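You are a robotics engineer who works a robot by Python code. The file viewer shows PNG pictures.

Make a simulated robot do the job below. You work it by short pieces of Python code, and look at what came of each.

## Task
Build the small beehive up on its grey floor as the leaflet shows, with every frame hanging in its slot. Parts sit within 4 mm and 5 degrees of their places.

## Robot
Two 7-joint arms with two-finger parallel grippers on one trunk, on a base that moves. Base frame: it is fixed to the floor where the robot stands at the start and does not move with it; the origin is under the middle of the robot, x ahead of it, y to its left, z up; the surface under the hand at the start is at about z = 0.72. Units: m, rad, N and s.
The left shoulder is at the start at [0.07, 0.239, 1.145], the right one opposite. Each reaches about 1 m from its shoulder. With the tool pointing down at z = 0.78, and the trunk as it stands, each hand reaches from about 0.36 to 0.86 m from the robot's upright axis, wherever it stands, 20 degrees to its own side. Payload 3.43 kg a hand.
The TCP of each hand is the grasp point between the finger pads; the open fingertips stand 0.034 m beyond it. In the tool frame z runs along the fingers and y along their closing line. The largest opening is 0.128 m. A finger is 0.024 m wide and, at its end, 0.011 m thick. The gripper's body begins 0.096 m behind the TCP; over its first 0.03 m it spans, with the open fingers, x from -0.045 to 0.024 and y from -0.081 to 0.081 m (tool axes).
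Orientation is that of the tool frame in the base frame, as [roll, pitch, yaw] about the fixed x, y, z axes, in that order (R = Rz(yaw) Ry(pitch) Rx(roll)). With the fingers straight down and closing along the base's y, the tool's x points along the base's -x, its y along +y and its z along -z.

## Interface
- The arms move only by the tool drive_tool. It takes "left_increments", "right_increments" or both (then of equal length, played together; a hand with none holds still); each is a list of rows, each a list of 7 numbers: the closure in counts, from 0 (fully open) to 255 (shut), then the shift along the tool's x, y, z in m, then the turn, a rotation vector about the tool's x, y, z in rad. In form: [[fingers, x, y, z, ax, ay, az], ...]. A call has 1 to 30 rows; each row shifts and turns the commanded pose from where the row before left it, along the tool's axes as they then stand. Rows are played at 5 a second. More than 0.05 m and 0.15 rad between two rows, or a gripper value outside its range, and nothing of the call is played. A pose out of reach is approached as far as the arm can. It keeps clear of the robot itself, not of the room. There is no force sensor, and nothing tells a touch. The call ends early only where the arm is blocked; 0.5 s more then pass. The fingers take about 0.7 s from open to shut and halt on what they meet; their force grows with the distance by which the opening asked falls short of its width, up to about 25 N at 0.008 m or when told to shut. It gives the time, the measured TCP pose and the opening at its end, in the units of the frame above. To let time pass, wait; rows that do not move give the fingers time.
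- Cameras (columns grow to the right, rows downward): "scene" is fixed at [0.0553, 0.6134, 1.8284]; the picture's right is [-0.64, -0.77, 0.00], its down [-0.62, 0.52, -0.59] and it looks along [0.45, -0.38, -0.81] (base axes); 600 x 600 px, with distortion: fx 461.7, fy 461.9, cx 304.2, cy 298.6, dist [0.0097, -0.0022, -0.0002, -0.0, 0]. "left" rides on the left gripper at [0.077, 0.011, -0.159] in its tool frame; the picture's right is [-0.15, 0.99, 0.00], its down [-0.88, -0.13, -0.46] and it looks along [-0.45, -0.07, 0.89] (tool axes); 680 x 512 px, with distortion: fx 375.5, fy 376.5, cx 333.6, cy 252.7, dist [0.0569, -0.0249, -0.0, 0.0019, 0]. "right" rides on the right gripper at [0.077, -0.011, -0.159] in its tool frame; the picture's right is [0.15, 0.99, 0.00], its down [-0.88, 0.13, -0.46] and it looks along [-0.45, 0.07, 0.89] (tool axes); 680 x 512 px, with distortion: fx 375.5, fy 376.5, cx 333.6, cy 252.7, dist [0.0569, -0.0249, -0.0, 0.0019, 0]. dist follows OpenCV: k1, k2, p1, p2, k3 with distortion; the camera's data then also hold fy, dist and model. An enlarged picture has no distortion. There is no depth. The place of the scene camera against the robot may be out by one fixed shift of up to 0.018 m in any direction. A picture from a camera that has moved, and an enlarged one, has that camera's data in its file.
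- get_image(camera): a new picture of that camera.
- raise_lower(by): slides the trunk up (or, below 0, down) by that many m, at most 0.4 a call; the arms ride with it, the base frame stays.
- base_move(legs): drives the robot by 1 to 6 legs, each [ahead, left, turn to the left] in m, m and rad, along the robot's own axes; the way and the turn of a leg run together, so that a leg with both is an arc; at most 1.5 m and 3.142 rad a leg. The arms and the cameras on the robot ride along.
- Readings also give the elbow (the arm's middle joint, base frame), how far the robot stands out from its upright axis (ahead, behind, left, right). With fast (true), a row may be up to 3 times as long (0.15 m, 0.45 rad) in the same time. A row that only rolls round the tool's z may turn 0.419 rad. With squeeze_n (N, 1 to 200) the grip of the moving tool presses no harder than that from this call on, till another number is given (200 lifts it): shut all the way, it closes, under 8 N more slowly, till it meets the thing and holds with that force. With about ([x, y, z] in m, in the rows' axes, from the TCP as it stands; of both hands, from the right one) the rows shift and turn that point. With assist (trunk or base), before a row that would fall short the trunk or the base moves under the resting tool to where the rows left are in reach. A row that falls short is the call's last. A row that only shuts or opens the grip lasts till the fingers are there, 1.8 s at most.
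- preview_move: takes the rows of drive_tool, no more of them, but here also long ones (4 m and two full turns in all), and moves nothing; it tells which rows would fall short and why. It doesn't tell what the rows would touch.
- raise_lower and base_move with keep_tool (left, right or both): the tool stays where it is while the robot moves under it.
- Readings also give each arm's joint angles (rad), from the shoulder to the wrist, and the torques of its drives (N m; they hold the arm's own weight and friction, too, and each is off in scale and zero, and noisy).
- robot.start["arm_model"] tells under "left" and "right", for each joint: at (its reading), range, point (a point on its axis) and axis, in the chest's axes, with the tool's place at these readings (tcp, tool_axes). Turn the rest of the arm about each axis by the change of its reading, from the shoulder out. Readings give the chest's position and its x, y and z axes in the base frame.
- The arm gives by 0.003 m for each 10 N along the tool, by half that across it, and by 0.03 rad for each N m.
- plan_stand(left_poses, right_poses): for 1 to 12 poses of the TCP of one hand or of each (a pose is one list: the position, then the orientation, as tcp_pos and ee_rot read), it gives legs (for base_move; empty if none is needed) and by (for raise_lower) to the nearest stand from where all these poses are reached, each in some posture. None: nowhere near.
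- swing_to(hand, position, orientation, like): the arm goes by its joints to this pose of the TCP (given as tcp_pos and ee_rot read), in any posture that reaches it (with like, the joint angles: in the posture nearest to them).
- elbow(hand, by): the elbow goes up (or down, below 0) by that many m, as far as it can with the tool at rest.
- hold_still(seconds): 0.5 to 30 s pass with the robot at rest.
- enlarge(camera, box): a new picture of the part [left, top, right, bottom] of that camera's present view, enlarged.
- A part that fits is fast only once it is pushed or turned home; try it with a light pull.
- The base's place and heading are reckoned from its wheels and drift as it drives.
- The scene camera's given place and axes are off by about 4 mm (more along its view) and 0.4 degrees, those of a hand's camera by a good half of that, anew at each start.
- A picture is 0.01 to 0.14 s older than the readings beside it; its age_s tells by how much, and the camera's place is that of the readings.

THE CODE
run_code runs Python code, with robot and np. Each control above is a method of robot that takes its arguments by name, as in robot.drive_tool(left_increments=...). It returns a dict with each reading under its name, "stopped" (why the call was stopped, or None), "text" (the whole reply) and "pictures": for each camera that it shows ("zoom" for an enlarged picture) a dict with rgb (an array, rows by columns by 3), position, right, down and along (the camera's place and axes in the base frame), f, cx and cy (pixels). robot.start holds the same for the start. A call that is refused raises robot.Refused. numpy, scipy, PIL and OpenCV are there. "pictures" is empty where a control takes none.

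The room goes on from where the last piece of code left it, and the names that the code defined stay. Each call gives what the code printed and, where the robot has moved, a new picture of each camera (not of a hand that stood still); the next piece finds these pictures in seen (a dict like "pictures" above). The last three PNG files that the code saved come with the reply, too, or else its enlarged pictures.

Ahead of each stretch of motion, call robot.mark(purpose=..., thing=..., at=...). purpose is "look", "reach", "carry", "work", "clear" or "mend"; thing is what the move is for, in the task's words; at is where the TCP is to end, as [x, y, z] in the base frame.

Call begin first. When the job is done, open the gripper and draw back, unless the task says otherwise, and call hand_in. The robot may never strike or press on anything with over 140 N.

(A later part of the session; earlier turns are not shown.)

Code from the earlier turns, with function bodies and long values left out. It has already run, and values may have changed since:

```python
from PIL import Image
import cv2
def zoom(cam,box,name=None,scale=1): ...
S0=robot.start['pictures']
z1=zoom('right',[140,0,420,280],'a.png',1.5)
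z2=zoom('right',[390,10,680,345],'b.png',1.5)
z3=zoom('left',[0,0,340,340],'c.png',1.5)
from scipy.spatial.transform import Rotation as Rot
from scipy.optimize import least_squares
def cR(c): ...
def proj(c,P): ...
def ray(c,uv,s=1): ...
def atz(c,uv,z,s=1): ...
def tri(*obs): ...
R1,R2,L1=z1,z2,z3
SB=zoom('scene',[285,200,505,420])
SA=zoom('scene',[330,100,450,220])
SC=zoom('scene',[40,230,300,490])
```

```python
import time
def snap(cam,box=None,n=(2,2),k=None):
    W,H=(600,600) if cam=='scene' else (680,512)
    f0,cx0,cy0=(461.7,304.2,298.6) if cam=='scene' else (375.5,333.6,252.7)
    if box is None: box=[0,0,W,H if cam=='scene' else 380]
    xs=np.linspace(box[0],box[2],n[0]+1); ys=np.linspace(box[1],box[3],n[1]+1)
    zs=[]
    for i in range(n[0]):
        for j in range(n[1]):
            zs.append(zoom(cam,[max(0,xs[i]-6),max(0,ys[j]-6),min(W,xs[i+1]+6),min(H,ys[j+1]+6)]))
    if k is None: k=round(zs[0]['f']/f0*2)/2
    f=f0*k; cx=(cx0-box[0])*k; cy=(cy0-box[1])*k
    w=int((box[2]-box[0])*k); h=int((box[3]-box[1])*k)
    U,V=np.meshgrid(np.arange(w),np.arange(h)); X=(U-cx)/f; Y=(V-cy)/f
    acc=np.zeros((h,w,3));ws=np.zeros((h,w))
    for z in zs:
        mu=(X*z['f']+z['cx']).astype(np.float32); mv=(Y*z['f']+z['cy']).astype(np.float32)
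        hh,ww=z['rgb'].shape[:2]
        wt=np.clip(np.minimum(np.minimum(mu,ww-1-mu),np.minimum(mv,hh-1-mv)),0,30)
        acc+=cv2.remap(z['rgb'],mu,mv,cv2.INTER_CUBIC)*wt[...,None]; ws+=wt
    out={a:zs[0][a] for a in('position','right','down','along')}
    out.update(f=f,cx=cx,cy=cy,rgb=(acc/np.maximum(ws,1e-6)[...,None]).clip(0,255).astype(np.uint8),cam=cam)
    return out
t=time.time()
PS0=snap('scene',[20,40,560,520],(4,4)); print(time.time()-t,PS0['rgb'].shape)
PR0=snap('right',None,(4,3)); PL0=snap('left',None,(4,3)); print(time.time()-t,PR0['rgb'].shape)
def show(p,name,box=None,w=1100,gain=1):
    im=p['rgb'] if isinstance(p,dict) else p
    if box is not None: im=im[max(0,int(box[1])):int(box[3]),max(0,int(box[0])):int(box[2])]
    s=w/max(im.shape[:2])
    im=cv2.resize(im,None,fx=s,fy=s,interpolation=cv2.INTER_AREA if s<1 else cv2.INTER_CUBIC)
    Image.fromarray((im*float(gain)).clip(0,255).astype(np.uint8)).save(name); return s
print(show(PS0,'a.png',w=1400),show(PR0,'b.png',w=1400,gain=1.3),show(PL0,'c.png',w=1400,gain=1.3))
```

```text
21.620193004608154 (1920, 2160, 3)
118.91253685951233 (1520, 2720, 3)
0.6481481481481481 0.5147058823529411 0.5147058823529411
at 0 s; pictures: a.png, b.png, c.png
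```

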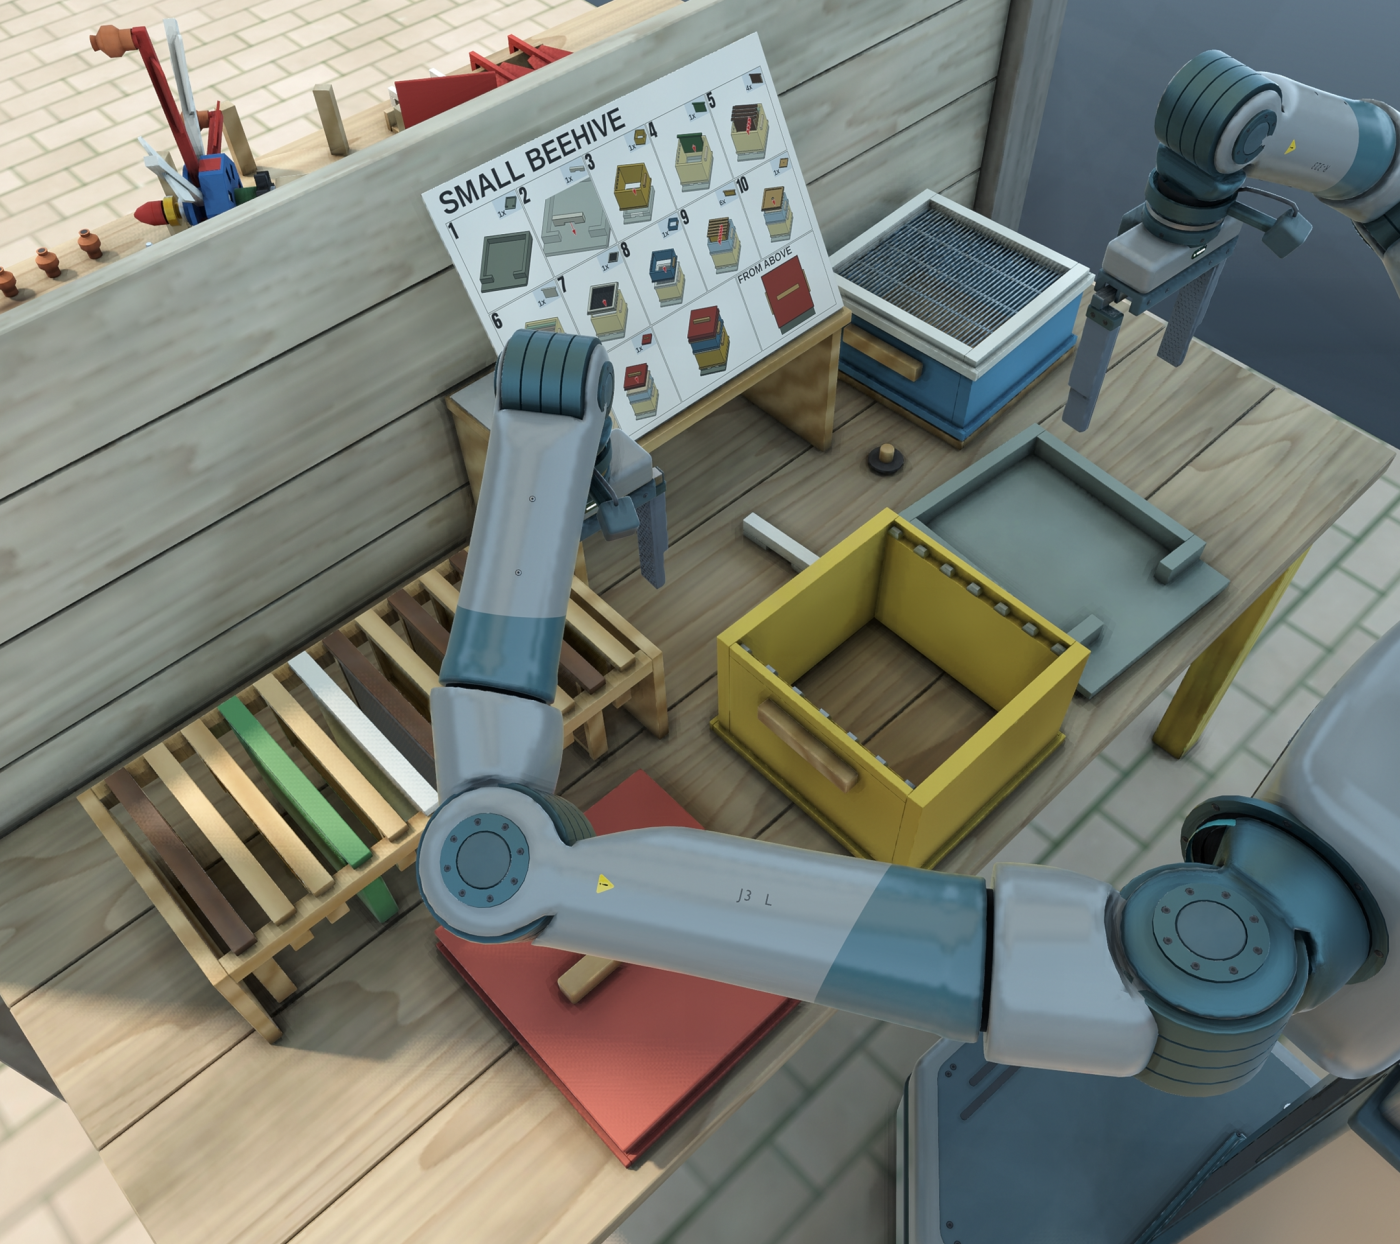

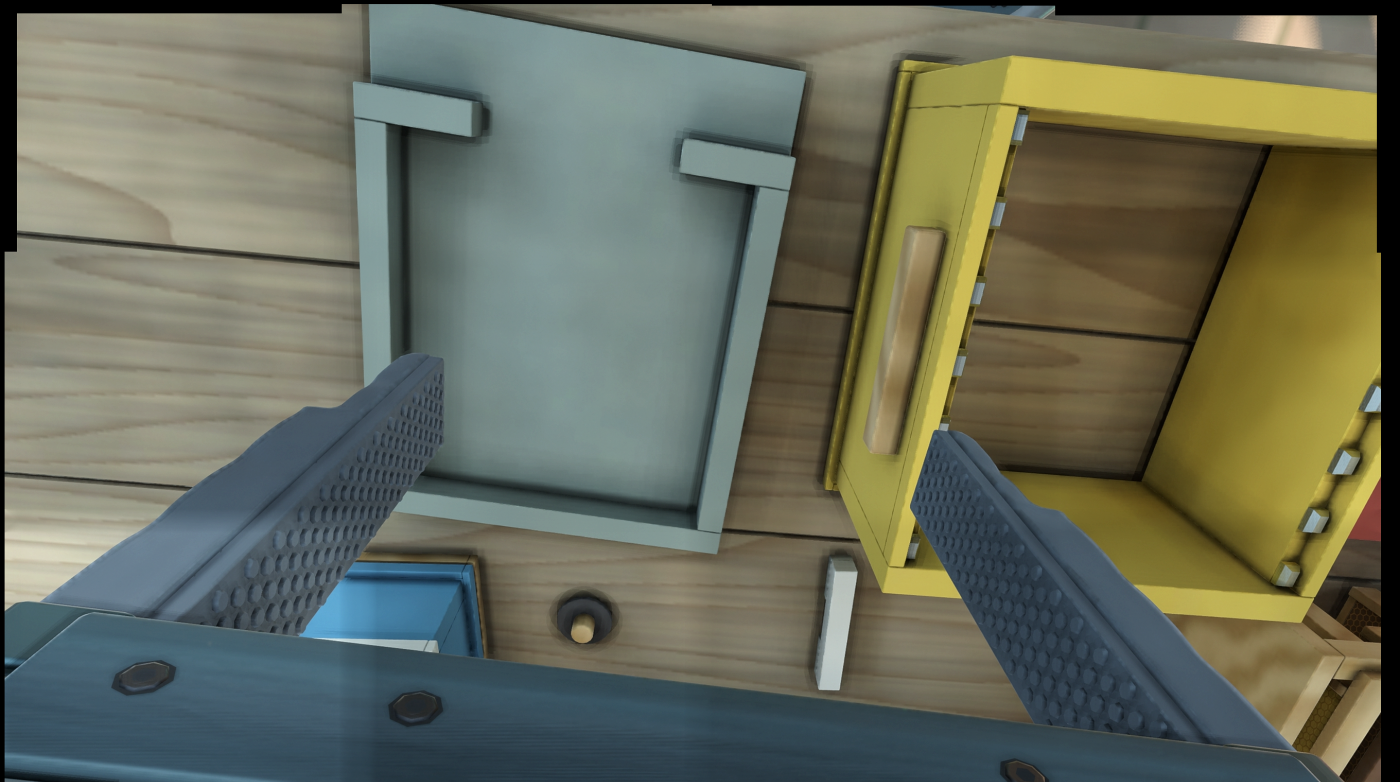

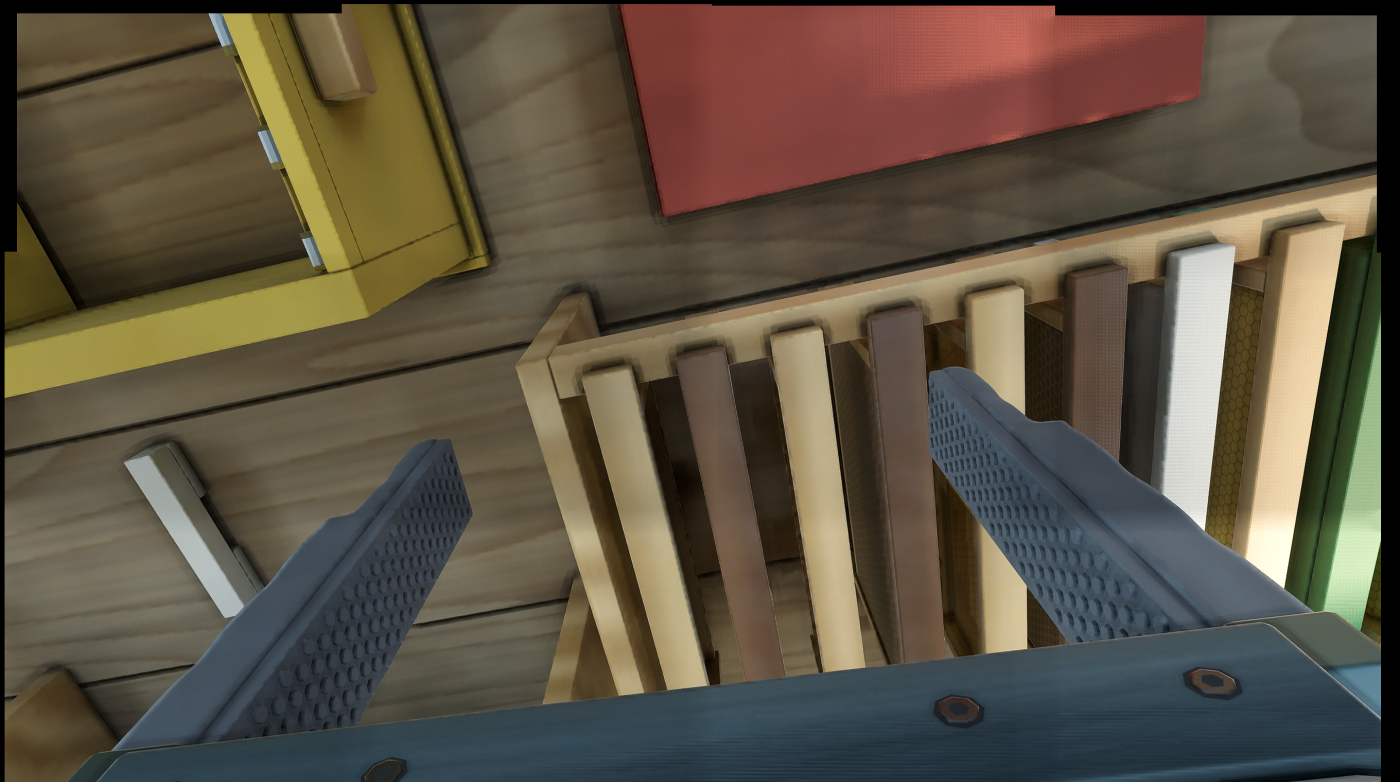

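```python
def Rz(a): c,s=np.cos(a),np.sin(a); return np.array([[c,-s,0],[s,c,0],[0,0,1.]])
P={}; PRI={}
def par(name,v,sig=None):
    P[name]=float(v)
    if sig is not None: PRI[name]=(float(v),sig)
for cam,st,sr in(('scene',0.012,0.006),('left',0.002,0.0035),('right',0.002,0.0035)):
    for a in 'xyz': par(cam+'_t'+a,0,st); par(cam+'_r'+a,0,sr)
def cor(p,Q=None):
    Q=Q or P; cam=p['cam']; R=cR(p)
    t=np.array([Q[cam+'_t'+a] for a in 'xyz']); r=np.array([Q[cam+'_r'+a] for a in 'xyz'])
    pos=np.array(p['position'])+t@R; R2_=Rot.from_rotvec(r).as_matrix()@R
    s=p.get('stand')
    if s is not None and cam!='scene':
        M=Rz(Q[s+'_a']); c0=STAND[s]
        pos=c0+M@(pos-c0)+np.array([Q[s+'_x'],Q[s+'_y'],0]); R2_=R2_@M.T
    o=dict(p); o.update(position=pos,right=R2_[0],down=R2_[1],along=R2_[2]); return o
STAND={}
def W(Q,obj,v): return np.array([Q[obj+'_x'],Q[obj+'_y'],0])+Rz(Q[obj+'_a'])@np.array(v,float)
OBS=[]  # (pic, kind, fn, data, sigma_px, tag)
def addpt(pic,fn,uv,s=1,sig=2.,tag=''):
    OBS.append((pic,'p',fn,(np.array(uv,float)+.5)/s-.5,sig/s,tag))
def resid(Q,obs):
    cs={};out=[]
    for pic,kind,fn,data,sig,tag in obs:
        if id(pic) not in cs: cs[id(pic)]=cor(pic,Q)
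        uv=proj(cs[id(pic)],np.array(fn(Q)))
        if kind=='p': out.append((uv-data)/sig)
        else:
            d=uv[1]-uv[0]; n=np.array([-d[1],d[0]])/np.linalg.norm(d); out.append((data-uv[0])@n/sig)
    return out
def solve(free=None,obs=None,verbose=True,commit=True):
    obs=OBS if obs is None else obs
    free=list(P) if free is None else list(free)
    def f(x):
        Q=dict(P);Q.update(zip(free,x))
        return np.concatenate(resid(Q,obs)+[np.array([(Q[k]-PRI[k][0])/PRI[k][1] if k in PRI else (Q[k]-P[k])/1. for k in free])])
    r=least_squares(f,[P[k] for k in free],loss='soft_l1',f_scale=2,x_scale=0.01)
    sd=np.sqrt(np.diag(np.linalg.pinv(r.jac.T@r.jac)))
    if commit: P.update(zip(free,r.x))
    if verbose: print('rms',np.sqrt(np.mean(r.fun**2)).round(2),'; '.join(f'{k}={v:.4f}({s*1000:.1f})' for k,v,s in zip(free,r.x,sd)))
    return dict(zip(free,r.x))
def worst(obs=None,th=2):
    obs=OBS if obs is None else obs
    for o,r in zip(obs,resid(P,obs)):
        if np.abs(r).max()>th: print(o[0]['cam'],o[5],r.round(1))
for z_,c_ in((R1,'right'),(R2,'right'),(L1,'left'),(SA,'scene'),(SB,'scene'),(SC,'scene')): z_['cam']=c_
for k,v in dict(zt=0.72,Y_x=.49,Y_y=.03,Y_a=-.05,hx=.13,hy=.125,Yh=.16,F_x=.55,F_y=-.28,F_a=0,fx=.13,fy=.12,Fh=.035,Fb=.012,Fl=.05,wt=.02,gap=.06,B_x=.75,B_y=-.05,B_a=0.1,bl=.06,bw=.009,bh=.02,sk=.006,skh=.012).items(): par(k,v)
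Yc=lambda sx,sy:(lambda Q:W(Q,'Y',[sx*Q['hx'],sy*Q['hy'],Q['zt']+Q['Yh']]))
Ys=lambda sx,sy,top=1:(lambda Q:W(Q,'Y',[sx*(Q['hx']+Q['sk']),sy*(Q['hy']+Q['sk']),Q['zt']+top*Q['skh']]))
Fc=lambda sx,sy:(lambda Q:W(Q,'F',[sx*Q['fx'],sy*Q['fy'],Q['zt']+Q['Fh']]))
Fl=lambda sy,top=1:(lambda Q:W(Q,'F',[-Q['fx']-Q['Fl'],sy*Q['fy'],Q['zt']+top*Q['Fb']]))
Fs=lambda sy,inner:(lambda Q:W(Q,'F',[-Q['fx']+inner*Q['wt'],sy*Q['gap'],Q['zt']+Q['Fh']]))
Bc=lambda sx,sy,top=1:(lambda Q:W(Q,'B',[sx*Q['bl'],sy*Q['bw'],Q['zt']+top*Q['bh']]))
sS=0.648148; sH=0.514706
for pic,s,L in [(SB,1.7,[(Yc(1,-1),(360,165)),(Yc(-1,-1),(722,423)),(Yc(1,1),(54,397)),(Yc(-1,1),(422,704)),(Ys(1,1),(42,548)),(Ys(-1,-1),(678,574)),
   (Fc(1,-1),(623,15)),(Fc(-1,-1),(929,229)),(Fl(-1),(971,297)),(Fl(1),(723,499)),(Fs(-1,0),(869,276)),(Fs(-1,1),(846,261)),(Fs(1,0),(748,374)),(Fs(1,1),(725,357)),(Bc(1,-1),(118,174)),(Bc(1,1),(101,187))]),
  (R2,1.5,[(Yc(1,-1),(453,637)),(Yc(-1,-1),(600,28)),(Yc(1,1),(932,670)),(Ys(-1,-1),(478,32)),(Bc(1,-1),(380,746)),(Bc(1,1),(403,747)),(Bc(-1,-1),(397,613)),(Bc(-1,1),(423,614))]),
  (R1,1.5,[(Fc(-1,-1),(204,96)),(Fc(-1,1),(806,199)),(Fc(1,1),(699,738)),(Fl(1),(820,82)),(Fs(-1,0),(365,121)),(Fs(-1,1),(364,170)),(Fs(1,0),(653,173)),(Fs(1,1),(648,219))]),
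  (L1,1.5,[(Yc(1,1),(420,343)),(Bc(-1,-1),(148,504)),(Bc(-1,1),(176,496)),(Bc(1,-1),(262,678)),(Ys(1,1,0),(553,285))])]:
    for i,(fn,uv) in enumerate(L): addpt(pic,fn,uv,s,1.5,str(uv))
solve(); worst()
```

```text
rms 0.49 scene_tx=-0.0034(3.9); scene_rx=0.0116(2.7); scene_ty=0.0057(3.9); scene_ry=-0.0080(2.8); scene_tz=-0.0100(6.0); scene_rz=-0.0065(2.6); left_tx=-0.0003(1.9); left_rx=0.0025(3.0); left_ty=-0.0006(1.7); left_ry=0.0015(3.0); left_tz=-0.0015(2.0); left_rz=0.0030(3.3); right_tx=-0.0004(1.9); right_rx=0.0026(2.5); right_ty=0.0007(1.8); right_ry=-0.0002(2.6); right_tz=0.0018(2.0); right_rz=-0.0011(2.7); zt=0.7293(5.8); Y_x=0.4797(1.7); Y_y=0.0348(1.7); Y_a=0.0609(3.0); hx=0.1342(0.8); hy=0.1266(0.7); Yh=0.1528(4.1); F_x=0.5407(2.1); F_y=-0.2930(2.6); F_a=-0.0047(3.0); fx=0.1344(0.9); fy=0.1263(0.9); Fh=0.0346(4.2); Fb=0.0058(4.3); Fl=0.0450(0.6); wt=0.0179(0.5); gap=0.0609(0.5); B_x=0.7495(2.6); B_y=-0.0548(2.1); B_a=0.1210(7.2); bl=0.0592(0.5); bw=0.0087(0.4); bh=0.0094(4.1); sk=0.0072(0.4); skh=-0.0023(4.2)
at 0 s; pictures: none, as the robot has not moved
```

```python
from scipy.ndimage import map_coordinates,gaussian_filter,gaussian_filter1d
def edgepts(pic,A,B,t0=.1,t1=.9,rng=6,n=14,minc=6,pol=0):
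    c=cor(pic); A=np.array(A);B=np.array(B); a,b=proj(c,A+(B-A)*t0),proj(c,A+(B-A)*t1)
    d=b-a;L=np.linalg.norm(d);d/=L;nn=np.array([-d[1],d[0]]); im=pic['rgb'];h,w=im.shape[:2]
    s=np.arange(-rng-3,rng+3.01,.25); pts=[];offs=[];ts=[]
    hw=max(1,min(6,L/n/2))
    for t in np.linspace(0,1,n):
        p0=a+(b-a)*t; G=p0+s[:,None,None]*nn+np.linspace(-hw,hw,7)[None,:,None]*d
        if G[...,0].min()<1 or G[...,1].min()<1 or G[...,0].max()>w-2 or G[...,1].max()>h-2: continue
        pr=np.stack([map_coordinates(im[...,k],[G[...,1],G[...,0]],order=1,output=float).mean(1) for k in range(3)],-1)
        g=gaussian_filter1d(pr,4,axis=0,order=1)*4; m=np.linalg.norm(g,axis=1)
        if pol: m=m*(g.sum(1)*pol>0)
        m[:12]=0;m[-12:]=0
        i=np.argmax(m*np.exp(-(s/rng)**2*.5))
        while i<len(s)-13 and m[i+1]>m[i]: i+=1
        while i>12 and m[i-1]>m[i]: i-=1
        if m[i]<minc/2 or i<=12 or i>=len(s)-13: continue
        pts.append(p0+s[i]*nn);offs.append(s[i]);ts.append(t)
    if len(pts)<4: return None
    pts,offs,ts=map(np.array,(pts,offs,ts)); best=None
    for i in range(len(ts)):
        for j in range(i+2,len(ts)):
            k=(offs[j]-offs[i])/(ts[j]-ts[i]); e=np.abs(offs-offs[i]-k*(ts-ts[i]))<.9
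            if best is None or e.sum()>best.sum(): best=e
    if best.sum()<max(4,.45*len(ts)): return None
    co=np.polyfit(ts[best],offs[best],1); tt=np.array([ts[best].min(),ts[best].max()])
    return a+(b-a)*tt[:,None]+np.polyval(co,tt)[:,None]*nn
def addedge(pic,fa,fb,t0=.1,t1=.9,rng=6,sig=1.,tag='',obs=None,**k):
    e=edgepts(pic,fa(P),fb(P),t0,t1,rng,**k)
    if e is None: print('no edge',pic['cam'],tag); return
    (OBS if obs is None else obs).append((pic,'l',(lambda Q:[fa(Q),fb(Q)]),e,sig,tag))
def over(pic,name,segs=(),pts=(),box=None,w=1300,gain=1.2,obs=None,around=None,m=40):
    c=cor(pic); im=pic['rgb']
    if around is not None:
        uv=proj(c,np.array(around)); box=[*(uv.min(0)-m),*(uv.max(0)+m)]
    if box is None: box=[0,0,im.shape[1],im.shape[0]]
    box=[int(max(0,box[0])),int(max(0,box[1])),int(min(im.shape[1],box[2])),int(min(im.shape[0],box[3]))]
    im=im[box[1]:box[3],box[0]:box[2]]; s=w/max(im.shape[:2])
    im=cv2.resize(im,None,fx=s,fy=s,interpolation=cv2.INTER_AREA if s<1 else cv2.INTER_CUBIC); im=(im*float(gain)).clip(0,255).astype(np.uint8)
    T=lambda uv:tuple(int(x) for x in np.round(((np.array(uv)-box[:2]+.5)*s-.5)*16))
    for A,B in segs: cv2.line(im,T(proj(c,A)),T(proj(c,B)),(255,0,255),1,cv2.LINE_AA,4)
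    for A in pts: cv2.circle(im,T(proj(c,A)),48,(255,0,0),1,cv2.LINE_AA,4)
    for o in (obs or []):
        if o[0] is pic:
            for q in np.atleast_2d(o[3]): cv2.circle(im,T(q),40,(0,255,0),-1,cv2.LINE_AA,4)
    Image.fromarray(im).save(name)
    v=dict(pic); v.update(f=pic['f']*s,cx=(pic['cx']-box[0]+.5)*s-.5,cy=(pic['cy']-box[1]+.5)*s-.5,rgb=im)
    if 'fy' in pic: v['fy']=pic['fy']*s
    return v
def rect(obj,x0,x1,y0,y1,z):
    c=[W(P,obj,v) for v in([x0,y0,z],[x1,y0,z],[x1,y1,z],[x0,y1,z])]; return [(c[i],c[(i+1)%4]) for i in range(4)]
OBS[:]=[o for o in OBS if o[5] not in('(553, 285)',)]
par('zt',0.72,0.002)
Yi=lambda sx,sy:(lambda Q:W(Q,'Y',[sx*(Q['hx']-Q['wt']),sy*(Q['hy']-Q['wr']),Q['zt']+Q['Yh']]))
Fi=lambda sx,sy:(lambda Q:W(Q,'F',[sx*(Q['fx']-Q['wt']),sy*(Q['fy']-Q['wt']),Q['zt']+Q['Fh']]))
par('wr',0.009,0.003)
solve(verbose=False)
for pic,E in [(PS0,[(Yc(1,-1),Yc(1,1),.1,.9),(Yc(1,-1),Yc(-1,-1),.1,.9),(Yc(-1,-1),Yc(-1,1),.1,.9),(Yc(1,1),Yc(-1,1),.1,.9),(Yi(1,-1),Yi(1,1),.1,.9),(Yi(-1,-1),Yi(-1,1),.1,.9),(Yi(1,-1),Yi(-1,-1),.1,.9),(Yi(1,1),Yi(-1,1),.1,.9),
   (Fc(1,-1),Fc(1,1),.1,.9),(Fc(1,-1),Fc(-1,-1),.1,.9),(Fi(1,-1),Fi(1,1),.1,.9),(Fi(1,-1),Fi(-1,-1),.1,.9),(Fl(-1),Fl(1),.1,.9),(Bc(1,-1),Bc(-1,-1),.1,.8),(Bc(1,1),Bc(-1,1),.1,.8)]),
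  (PR0,[(Yc(1,-1),Yc(1,1),.03,.15),(Yc(1,-1),Yc(1,1),.7,.95),(Yc(-1,-1),Yc(1,-1),.05,.6),(Yc(-1,-1),Yc(-1,1),.05,.6),(Yi(-1,-1),Yi(-1,1),.05,.6),(Yc(1,1),Yc(-1,1),.05,.3),
   (Fc(1,1),Fc(1,-1),.05,.9),(Fc(1,1),Fc(-1,1),.1,.9),(Fc(-1,-1),Fc(1,-1),.05,.5),(Fi(1,1),Fi(1,-1),.05,.9),(Fi(1,1),Fi(-1,1),.1,.9),(Fi(-1,-1),Fi(1,-1),.05,.5),(Fl(-1),Fl(1),.3,.9),(Bc(1,-1),Bc(-1,-1),.1,.8),(Bc(1,1),Bc(-1,1),.1,.8)]),
  (PL0,[(Yc(1,1),Yc(1,-1),.05,.6),(Yc(1,1),Yc(-1,1),.05,.35),(Yi(1,1),Yi(1,-1),.1,.6),(Bc(1,-1),Bc(-1,-1),.1,.8),(Bc(1,1),Bc(-1,1),.1,.8)])]:
    for i,(a,b,t0,t1) in enumerate(E): addedge(pic,a,b,t0,t1,5,tag=f'e{i}')
solve(); worst()
def hivesegs():
    Q=P; return rect('Y',-Q['hx'],Q['hx'],-Q['hy'],Q['hy'],Q['zt']+Q['Yh'])+rect('Y',-Q['hx']-Q['sk'],Q['hx']+Q['sk'],-Q['hy']-Q['sk'],Q['hy']+Q['sk'],Q['zt']+Q['skh'])+rect('F',-Q['fx'],Q['fx'],-Q['fy'],Q['fy'],Q['zt']+Q['Fh'])+rect('B',-Q['bl'],Q['bl'],-Q['bw'],Q['bw'],Q['zt']+Q['bh'])+rect('B',-Q['bl'],Q['bl'],-Q['bw'],Q['bw'],Q['zt'])
sg=hivesegs()
v1=over(PS0,'a.png',sg,around=[s[0] for s in sg],obs=OBS,gain=1);v2=over(PR0,'b.png',sg,around=[s[0] for s in sg],obs=OBS,w=1500)
```

```text
rms 0.52 scene_tx=-0.0026(3.0); scene_rx=0.0103(1.7); scene_ty=0.0078(2.7); scene_ry=-0.0072(2.1); scene_tz=-0.0105(5.2); scene_rz=-0.0066(2.2); left_tx=-0.0004(1.9); left_rx=0.0002(2.5); left_ty=-0.0001(1.6); left_ry=0.0012(2.6); left_tz=-0.0011(1.8); left_rz=0.0031(2.5); right_tx=-0.0000(1.9); right_rx=0.0034(2.0); right_ty=0.0002(1.7); right_ry=-0.0020(1.7); right_tz=0.0013(1.8); right_rz=-0.0012(2.2); zt=0.7200(2.0); Y_x=0.4795(1.6); Y_y=0.0357(1.5); Y_a=0.0618(2.4); hx=0.1346(0.7); hy=0.1266(0.6); Yh=0.1625(3.2); F_x=0.5407(1.9); F_y=-0.2920(2.3); F_a=-0.0053(2.5); fx=0.1347(0.8); fy=0.1266(0.8); Fh=0.0447(3.8); Fb=0.0158(3.9); Fl=0.0453(0.4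); wt=0.0179(0.1); gap=0.0608(0.5); B_x=0.7482(2.3); B_y=-0.0529(1.8); B_a=0.1183(4.0); bl=0.0589(0.5); bw=0.0089(0.1); bh=0.0211(3.8); sk=0.0069(0.4); skh=0.0074(3.9); wr=0.0086(0.4)
at 0 s; pictures: a.png, b.png
```

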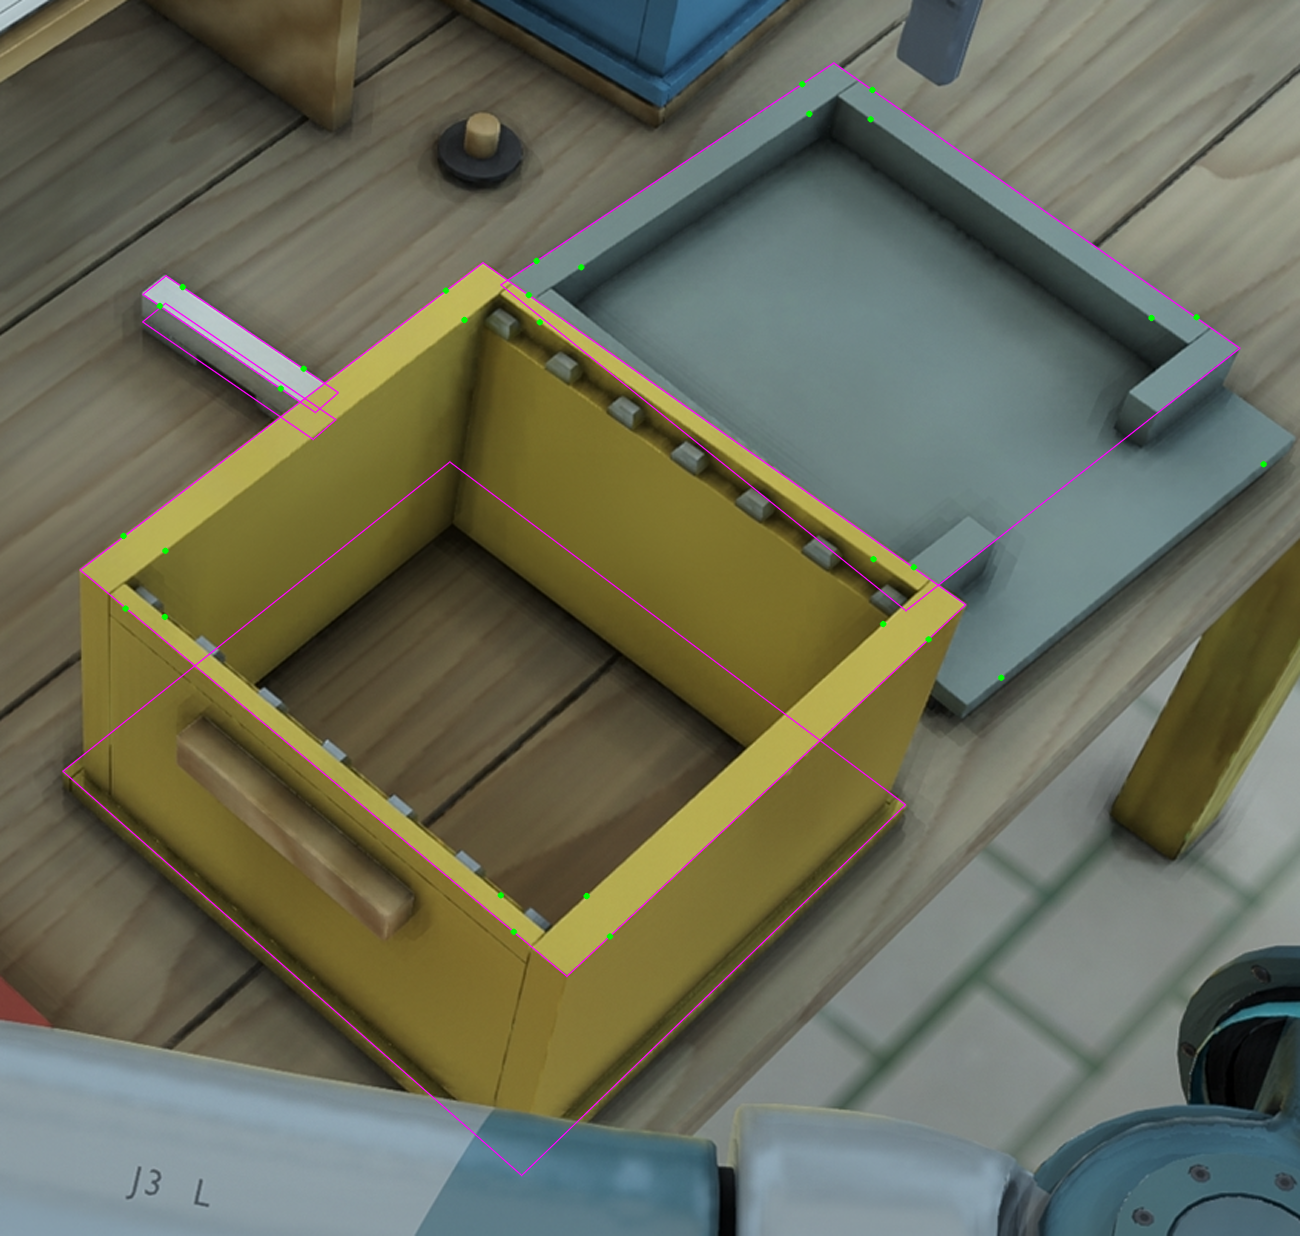

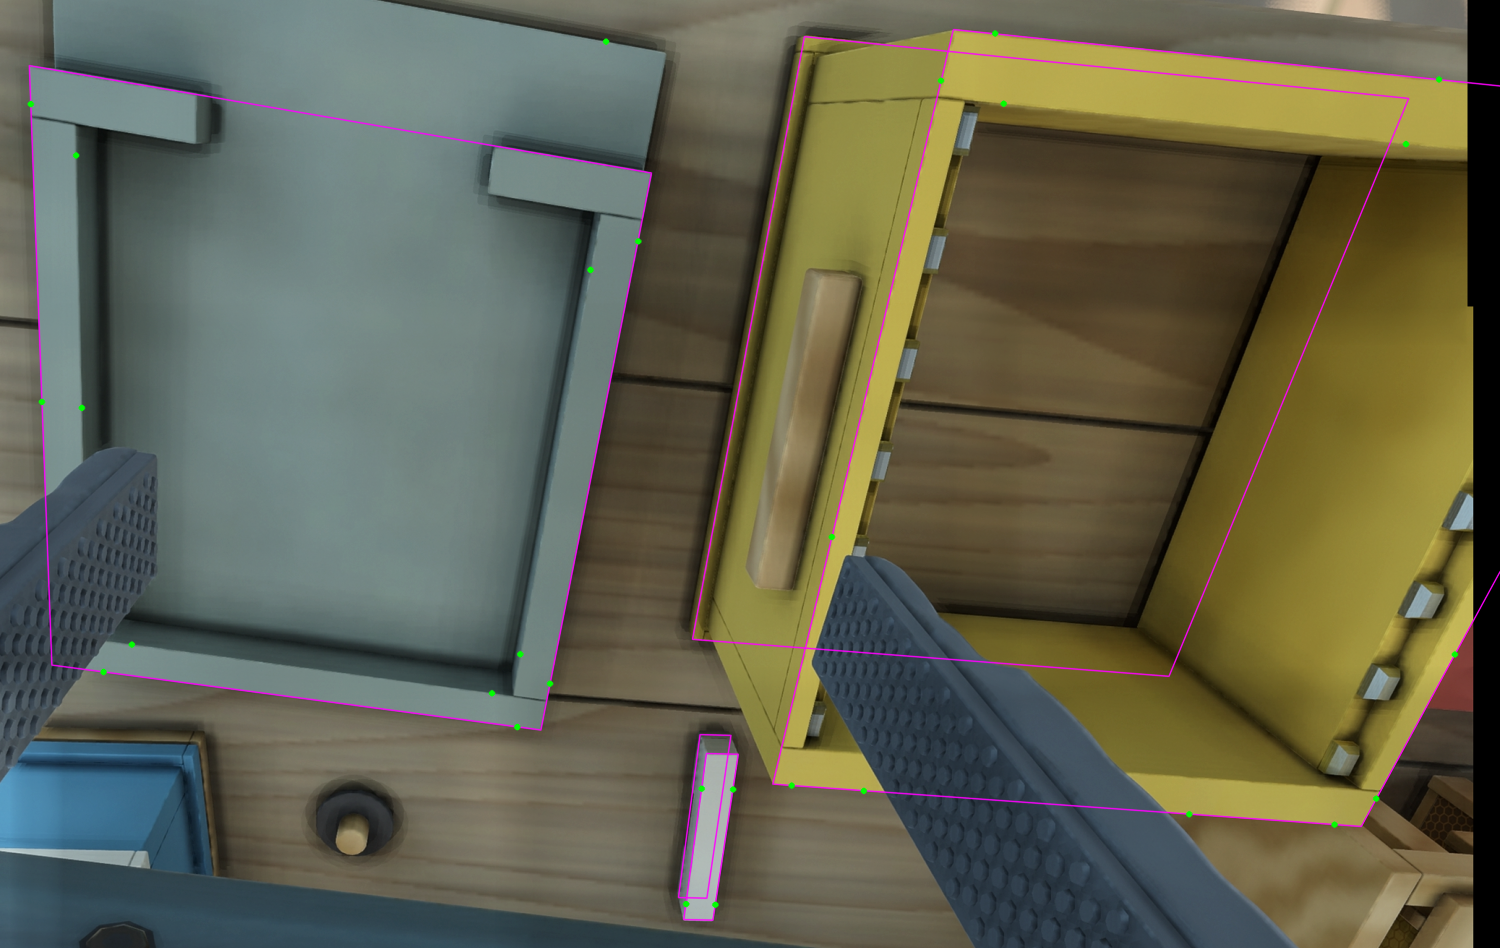

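```python
za=zoom('right',[540,150,680,320],'a.png',1.9); za['cam']='right'
zb=zoom('left',[80,0,260,170],'b.png',1.9); zb['cam']='left'
zc=zoom('left',[30,190,160,320],'c.png',1.9); zc['cam']='left'
```

```text
at 0 s; pictures: a.png, b.png, c.png
```

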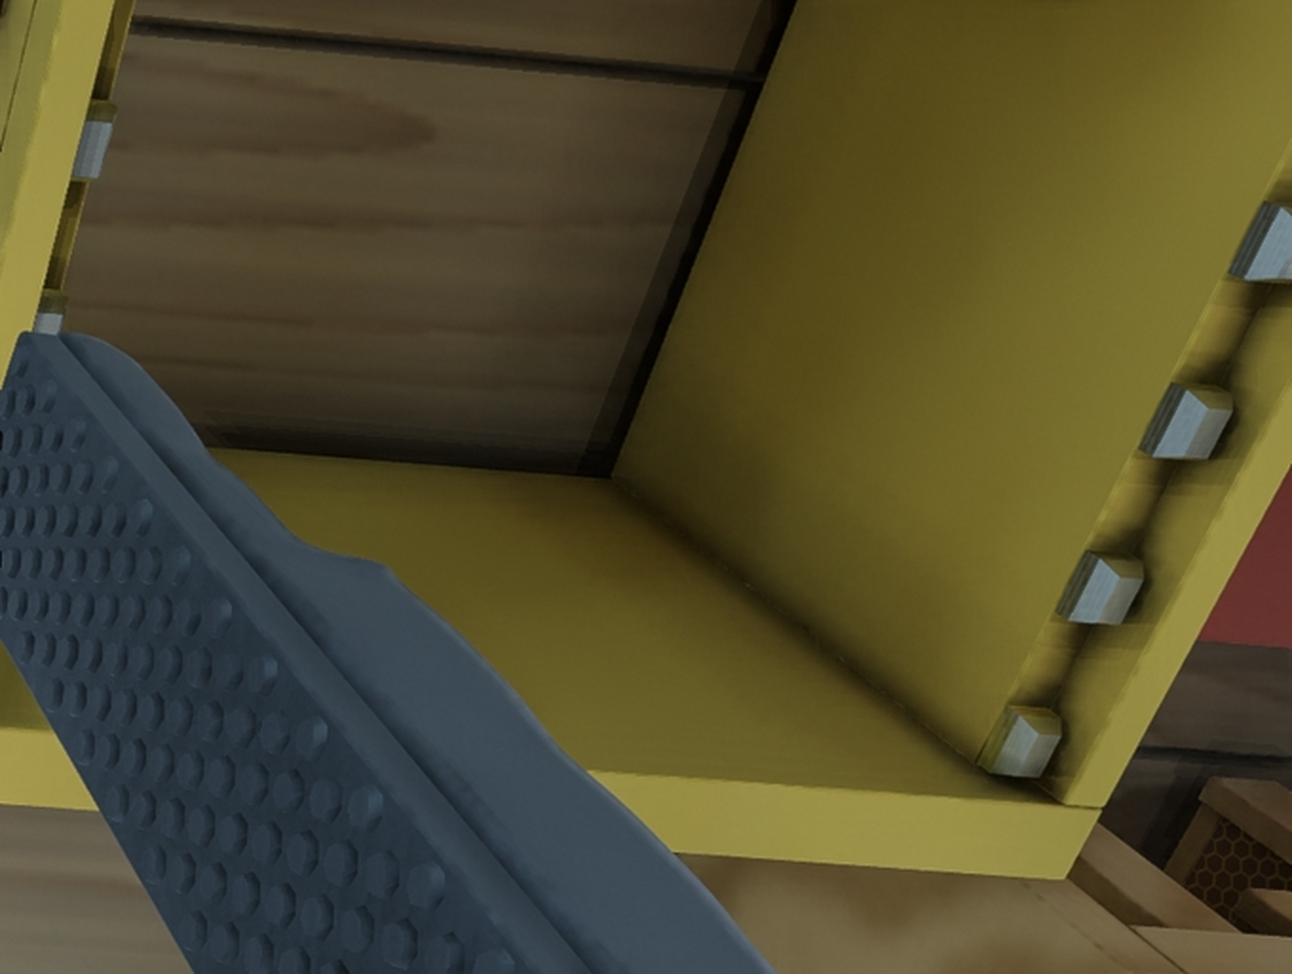

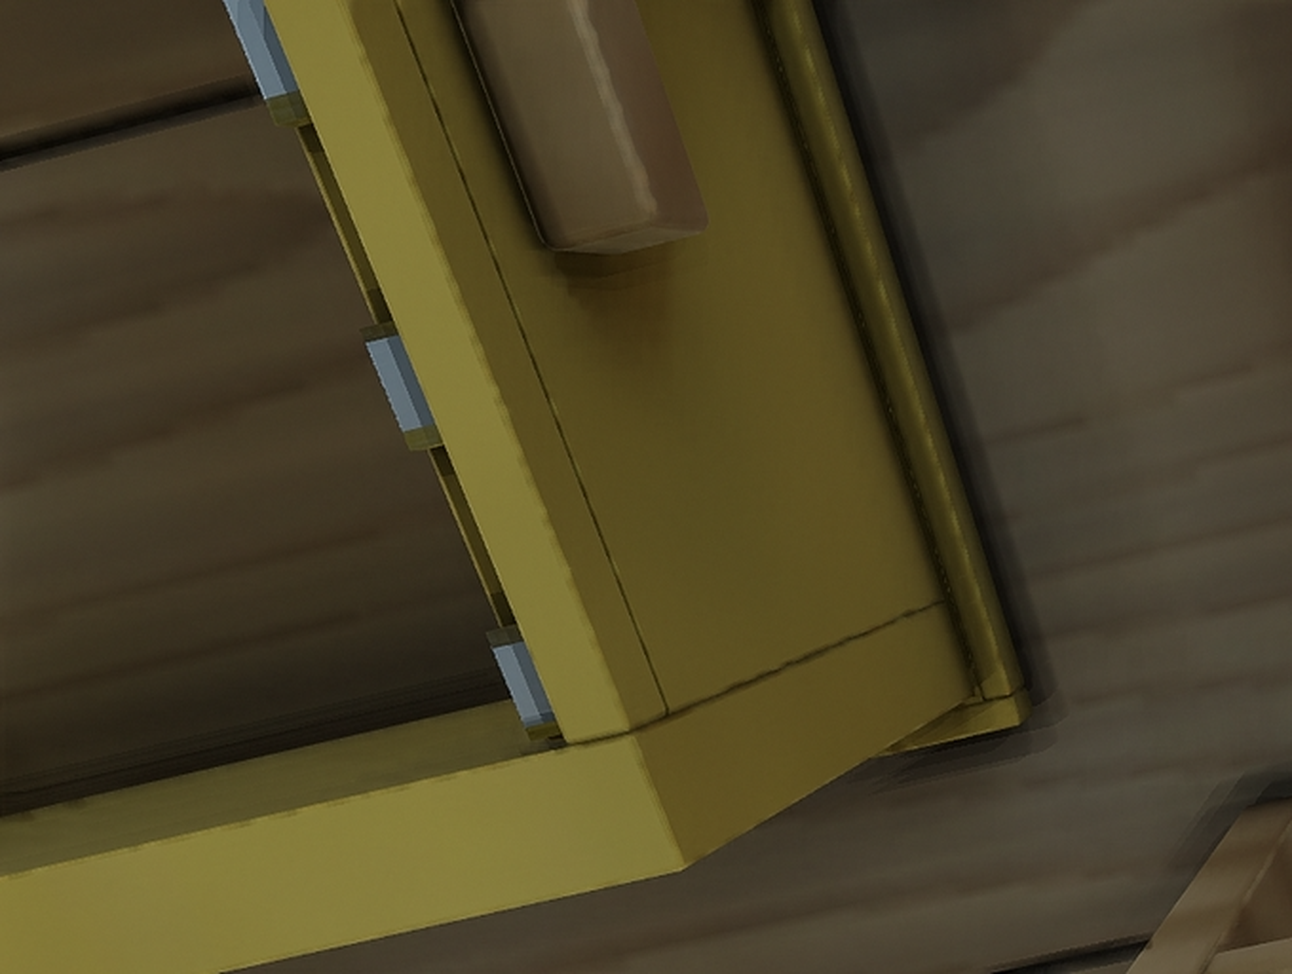

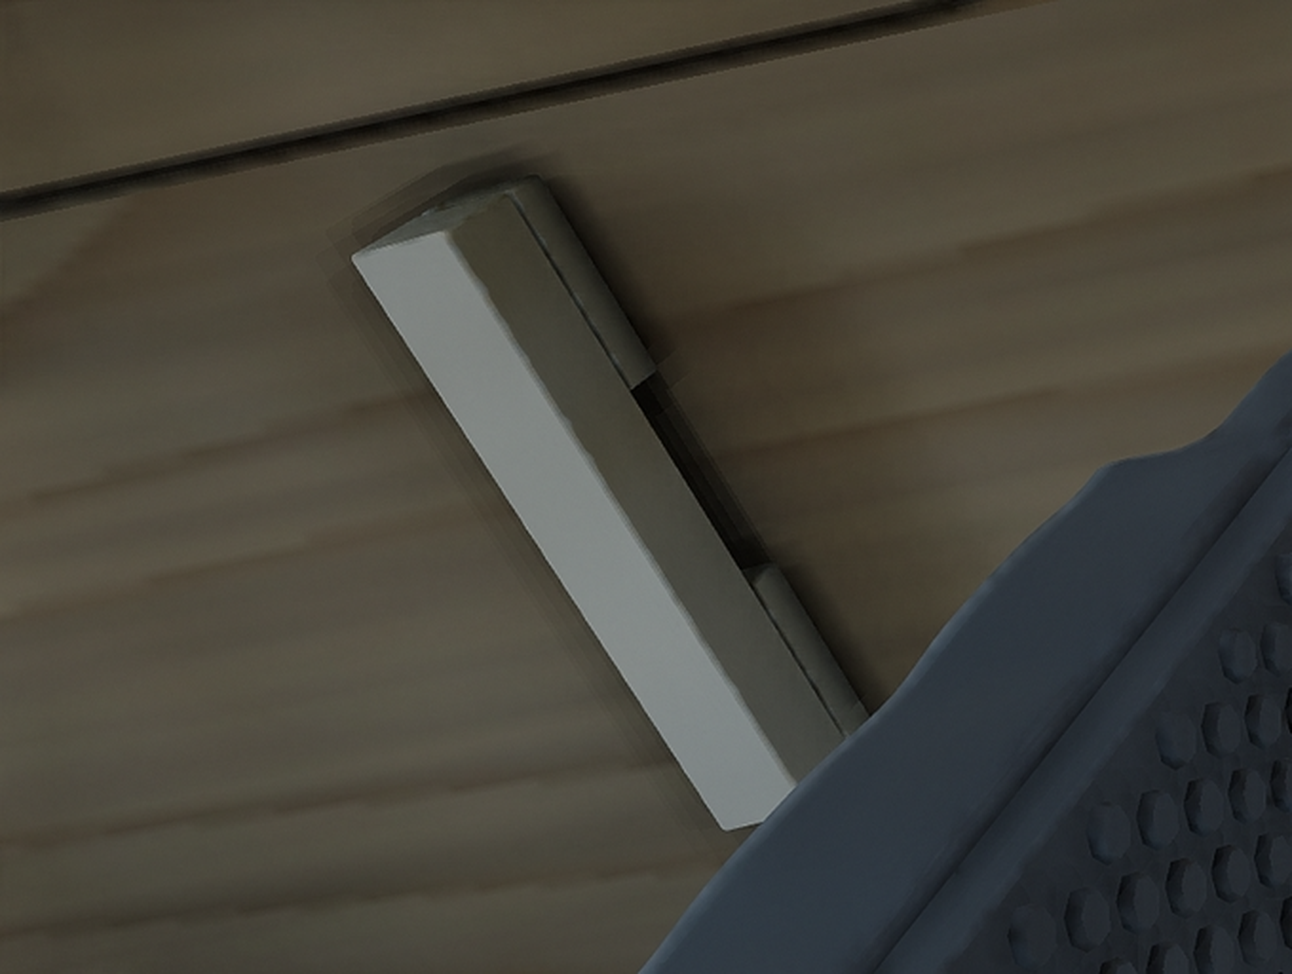

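```python
par('zt',0.715,0.01); par('skd',0.008,0.005)
for fn,uv in [(Bc(-1,-1),(352,258)),(Bc(-1,1),(449,231)),(Bc(1,-1),(724,831)),(Bc(-1,1,0),(538,175))]: addpt(zc,fn,uv,1.9,2.5,'zc')
addpt(zb,Yc(1,1),(684,869),1.9,2.5,'zb'); addpt(zb,Ys(1,1,0),(1022,724),1.9,6,'zb sk')
addpt(za,Yc(1,1),(1063,879),1.9,2.5,'za')
addpt(za,lambda Q:W(Q,'Y',[Q['hx']-Q['wt'],Q['hy']-Q['wt'],Q['zt']+Q['skd']]),(612,477),1.9,2.5,'za in')
addpt(v1,lambda Q:W(Q,'Y',[Q['hx']-Q['wt'],-Q['hy']+Q['wt'],Q['zt']+Q['skd']]),(454,524),1,2,'v1 in')
addpt(v1,Bc(1,1,0),(143,331),1,2,'v1 b')
addpt(v1,Fl(1,0),(962,718),1,2,'v1 f')
solve(); worst()
def onplane(pic,uv,obj,axis,val,s=1):
    o,d=ray(cor(pic),uv,s); M=Rz(P[obj+'_a']).T; o=M@(o-[P[obj+'_x'],P[obj+'_y'],0]); d=M@d
    return o+d*(val-o[axis])/d[axis]
yi=P['hy']-P['wt']; print('top',P['zt']+P['Yh'])
print('spacer front face')
for uv in [(1142,452),(1174,385),(1187,387),(1155,457),(1058,617),(1090,553),(979,762),(1006,708),(1230,275),(1264,205)]: print(uv,onplane(za,uv,'Y',1,yi,1.9))
print('spacer back'); 
for uv in [(1232,392),(1232,416),(1210,458),(1141,563),(1142,584),(1122,622)]: print(uv,onplane(za,uv,'Y',1,P['hy']-P['wr'],1.9))
print('rebate line',onplane(zb,(667,713),'Y',1,P['hy'],1.9),'cleat root',onplane(zb,(549,250),'Y',1,P['hy'],1.9))
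c=onplane(zb,(549,250),'Y',1,P['hy'],1.9)
print('cleat outer top',onplane(zb,(650,228),'Y',0,c[0],1.9),'bottom',onplane(zb,(707,228),'Y',0,c[0],1.9))
print('spacers right wall (scene)'); 
for uv in [(503,322),(564,366),(625,410),(689,456),(755,503),(820,551),(888,598)]: print(onplane(v1,uv,'Y',1,-yi-.004))
# fingers in tool frame
def Tpose(r,h): return np.array(r[h+'_tcp_pos']),Rot.from_euler('xyz',r[h+'_ee_rot']).as_matrix()
p,R=Tpose(robot.start,'right')
for pic,s,uvs in [(PR0,sH,[(443,358),(443,441),(934,431),(911,509)])]:
    for uv in uvs:
        o,d=ray(cor(pic),uv,s); o=R.T@(o-p); d=R.T@d; print('R finger',o+d*(0.034-o[2])/d[2])
p,R=Tpose(robot.start,'left')
for uv in [(451,440),(472,514),(929,374),(931,455)]:
    o,d=ray(cor(PL0),uv,sH); o=R.T@(o-p); d=R.T@d; print('L finger',o+d*(0.034-o[2])/d[2])
```

```text
rms 0.71 scene_tx=-0.0003(2.9); scene_rx=0.0090(1.6); scene_ty=0.0091(2.6); scene_ry=-0.0056(2.0); scene_tz=-0.0086(5.1); scene_rz=-0.0075(2.2); left_tx=-0.0002(1.9); left_rx=-0.0013(2.3); left_ty=0.0007(1.6); left_ry=0.0018(2.5); left_tz=-0.0018(1.9); left_rz=0.0035(2.5); right_tx=-0.0001(1.9); right_rx=0.0051(1.9); right_ty=-0.0005(1.7); right_ry=-0.0019(1.6); right_tz=0.0021(1.9); right_rz=-0.0008(2.2); zt=0.7166(3.3); Y_x=0.4797(1.6); Y_y=0.0352(1.5); Y_a=0.0620(2.4); hx=0.1345(0.7); hy=0.1265(0.6); Yh=0.1656(1.3); F_x=0.5412(1.9); F_y=-0.2920(2.2); F_a=-0.0049(2.5); fx=0.1346(0.8); fy=0.1265(0.7); Fh=0.0477(1.3); Fb=0.0186(1.4); Fl=0.0452(0.4); wt=0.0179(0.1); gap=0.0607(0.4); B_x=0.7481(2.3); B_y=-0.0532(1.7); B_a=0.1186(3.7); bl=0.0588(0.4); bw=0.0090(0.1); bh=0.0250(0.7); sk=0.0067(0.4); skh=0.0107(1.4); wr=0.0087(0.4); skd=0.0058(1.3)
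right (932, 670) [-2.   1.2]
left zb sk [ 2.  -1.3]
scene v1 b [-0.2 -2.1]
scene v1 f [-2.8  5.3]
top 0.8821280980913786
spacer front face
(1142, 452) [0.0434 0.1086 0.8699]
(1174, 385) [0.0295 0.1086 0.8694]
(1187, 387) [0.0287 0.1086 0.8722]
(1155, 457) [0.043  0.1086 0.873 ]
(1058, 617) [0.0799 0.1086 0.8699]
(1090, 553) [0.0654 0.1086 0.8698]
(979, 762) [0.1151 0.1086 0.8688]
(1006, 708) [0.102  0.1086 0.8687]
(1230, 275) [0.0072 0.1086 0.8694]
(1264, 205) [-0.0062  0.1086  0.869 ]
spacer back
(1232, 392) [0.029  0.1178 0.8721]
(1232, 416) [0.0329 0.1178 0.8746]
(1210, 458) [0.0417 0.1178 0.8746]
(1141, 563) [0.0658 0.1178 0.8719]
(1142, 584) [0.0693 0.1178 0.8743]
(1122, 622) [0.0779 0.1178 0.8743]
rebate line [0.116  0.1265 0.8695] cleat root [0.0598 0.1265 0.8517]
cleat outer top [0.0598 0.1392 0.8484] bottom [0.0598 0.1417 0.8342]
spacers right wall (scene)
[ 0.1084 -0.1126  0.8733]
[ 0.0721 -0.1126  0.8731]
[ 0.0365 -0.1126  0.8728]
[ 0.0001 -0.1126  0.8727]
[-0.0364 -0.1126  0.8728]
[-0.0718 -0.1126  0.8719]
[-0.1074 -0.1126  0.8729]
R finger [ 0.0144 -0.0631  0.034 ]
R finger [-0.0083 -0.063   0.034 ]
R finger [0.0138 0.0655 0.034 ]
R finger [-0.0095  0.066   0.034 ]
L finger [ 0.013  -0.0616  0.034 ]
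L finger [-0.0094 -0.0619  0.034 ]
L finger [0.0129 0.0654 0.034 ]
L finger [-0.0099  0.0659  0.034 ]
at 0 s; pictures: none, as the robot has not moved
```

```python
OBS[:]=[o for o in OBS if o[5] not in('v1 f',)]; solve(verbose=False)
cS=cor(PS0);cL=cor(PL0);cRr=cor(PR0)
print('rack corner',tri((cS,(661,655),sS),(cL,(516,367),sH)))
print('white near end',tri((cS,(423,813),sS),(cL,(1234,243),sH)))
print('frame1 near end',tri((cS,(620,667),sS),(cL,(629,366),sH)))
print('frame2 near end',tri((cS,(591,688),sS),(cL,(722,346),sH)))
print('roof corner',tri((cS,(642,769),sS),(cL,(663,216),sH)), tri((cS,(437,933),sS),(cL,(1199,97),sH)))
print('plug top',tri((cor(v1),(484,124)),(cor(v2),(352,840))))
print('plug disc',tri((cor(v1),(481,150)),(cor(v2),(354,821))))
print('excl corner',tri((cor(SA),(566,676),1.7),(cor(v2),(136,866))))
print('crown corner',tri((cor(SA),(521,936),1.7),(cor(v2),(206,734))))
for z in (0.865,0.875,0.885):
    print(z,[atz(cor(SA),uv,z,1.7) for uv in [(566,676),(939,370),(406,105)]])
print('table front edge',[atz(cS,uv,P['zt'],sS) for uv in [(1399,455),(1030,820),(600,1200)]],'back',[atz(cS,uv,P['zt'],sS) for uv in [(0,845),(1160,320)]])
print('shelf',[atz(cS,uv,P['zt'],sS) for uv in [(828,450)]],tri((cor(SA),(64,966),1.7),(cor(SA),(64,966),1.7)) if 0 else '')
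x=atz(cS,(828,450),P['zt'],sS)[0]
for uv in [(851,311),(757,32)]:
    o,d=ray(cS,uv,sS); print([o+d*(yy-o[1])/d[1] for yy in (-0.26,-0.28)])
print('table leg',atz(cS,(1180,757),0,sS))
```

```text
rack corner (array([0.6403, 0.2138, 0.854 ]), array([0.001, 0.001]))
white near end (array([0.6296, 0.4965, 0.8713]), array([0.001, 0.001]))
frame1 near end (array([0.6407, 0.2638, 0.8774]), array([0.0006, 0.0006]))
frame2 near end (array([0.6377, 0.3011, 0.8793]), array([0.0005, 0.0005]))
roof corner (array([0.5986, 0.28  , 0.7542]), array([0.0002, 0.0002])) (array([0.5821, 0.5414, 0.7559]), array([0.0014, 0.0014]))
plug top (array([ 0.7789, -0.2595,  0.7414]), array([0.0006, 0.0006]))
plug disc (array([ 0.7795, -0.2605,  0.7211]), array([0.0004, 0.0004]))
excl corner (array([ 0.7329, -0.3528,  0.8535]), array([0.0061, 0.0061]))
crown corner (array([ 0.7264, -0.3471,  0.7344]), array([0.0028, 0.0028]))
0.865 [array([ 0.7321, -0.3458,  0.865 ]), array([ 0.7616, -0.5938,  0.865 ]), array([ 1.0261, -0.563 ,  0.865 ])]
0.875 [array([ 0.725 , -0.3358,  0.875 ]), array([ 0.7542, -0.5812,  0.875 ]), array([ 1.016 , -0.5508,  0.875 ])]
0.885 [array([ 0.7179, -0.3258,  0.885 ]), array([ 0.7468, -0.5686,  0.885 ]), array([ 1.0058, -0.5385,  0.885 ])]
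table front edge [array([ 0.3519, -0.7852,  0.7148]), array([ 0.3047, -0.0052,  0.7148]), array([0.2981, 0.5625, 0.7148])] back [array([0.9779, 0.8301, 0.7148]), array([ 0.7289, -0.7678,  0.7148])]
shelf [array([ 0.8456, -0.2193,  0.7148])] 
[array([ 0.8661, -0.26  ,  0.9045]), array([ 0.8846, -0.28  ,  0.8835])]
[array([ 1.0455, -0.26  ,  1.1694]), array([ 1.0681, -0.28  ,  1.1544])]
table leg [ 0.381  -0.7076  0.    ]
at 0 s; pictures: none, as the robot has not moved
```

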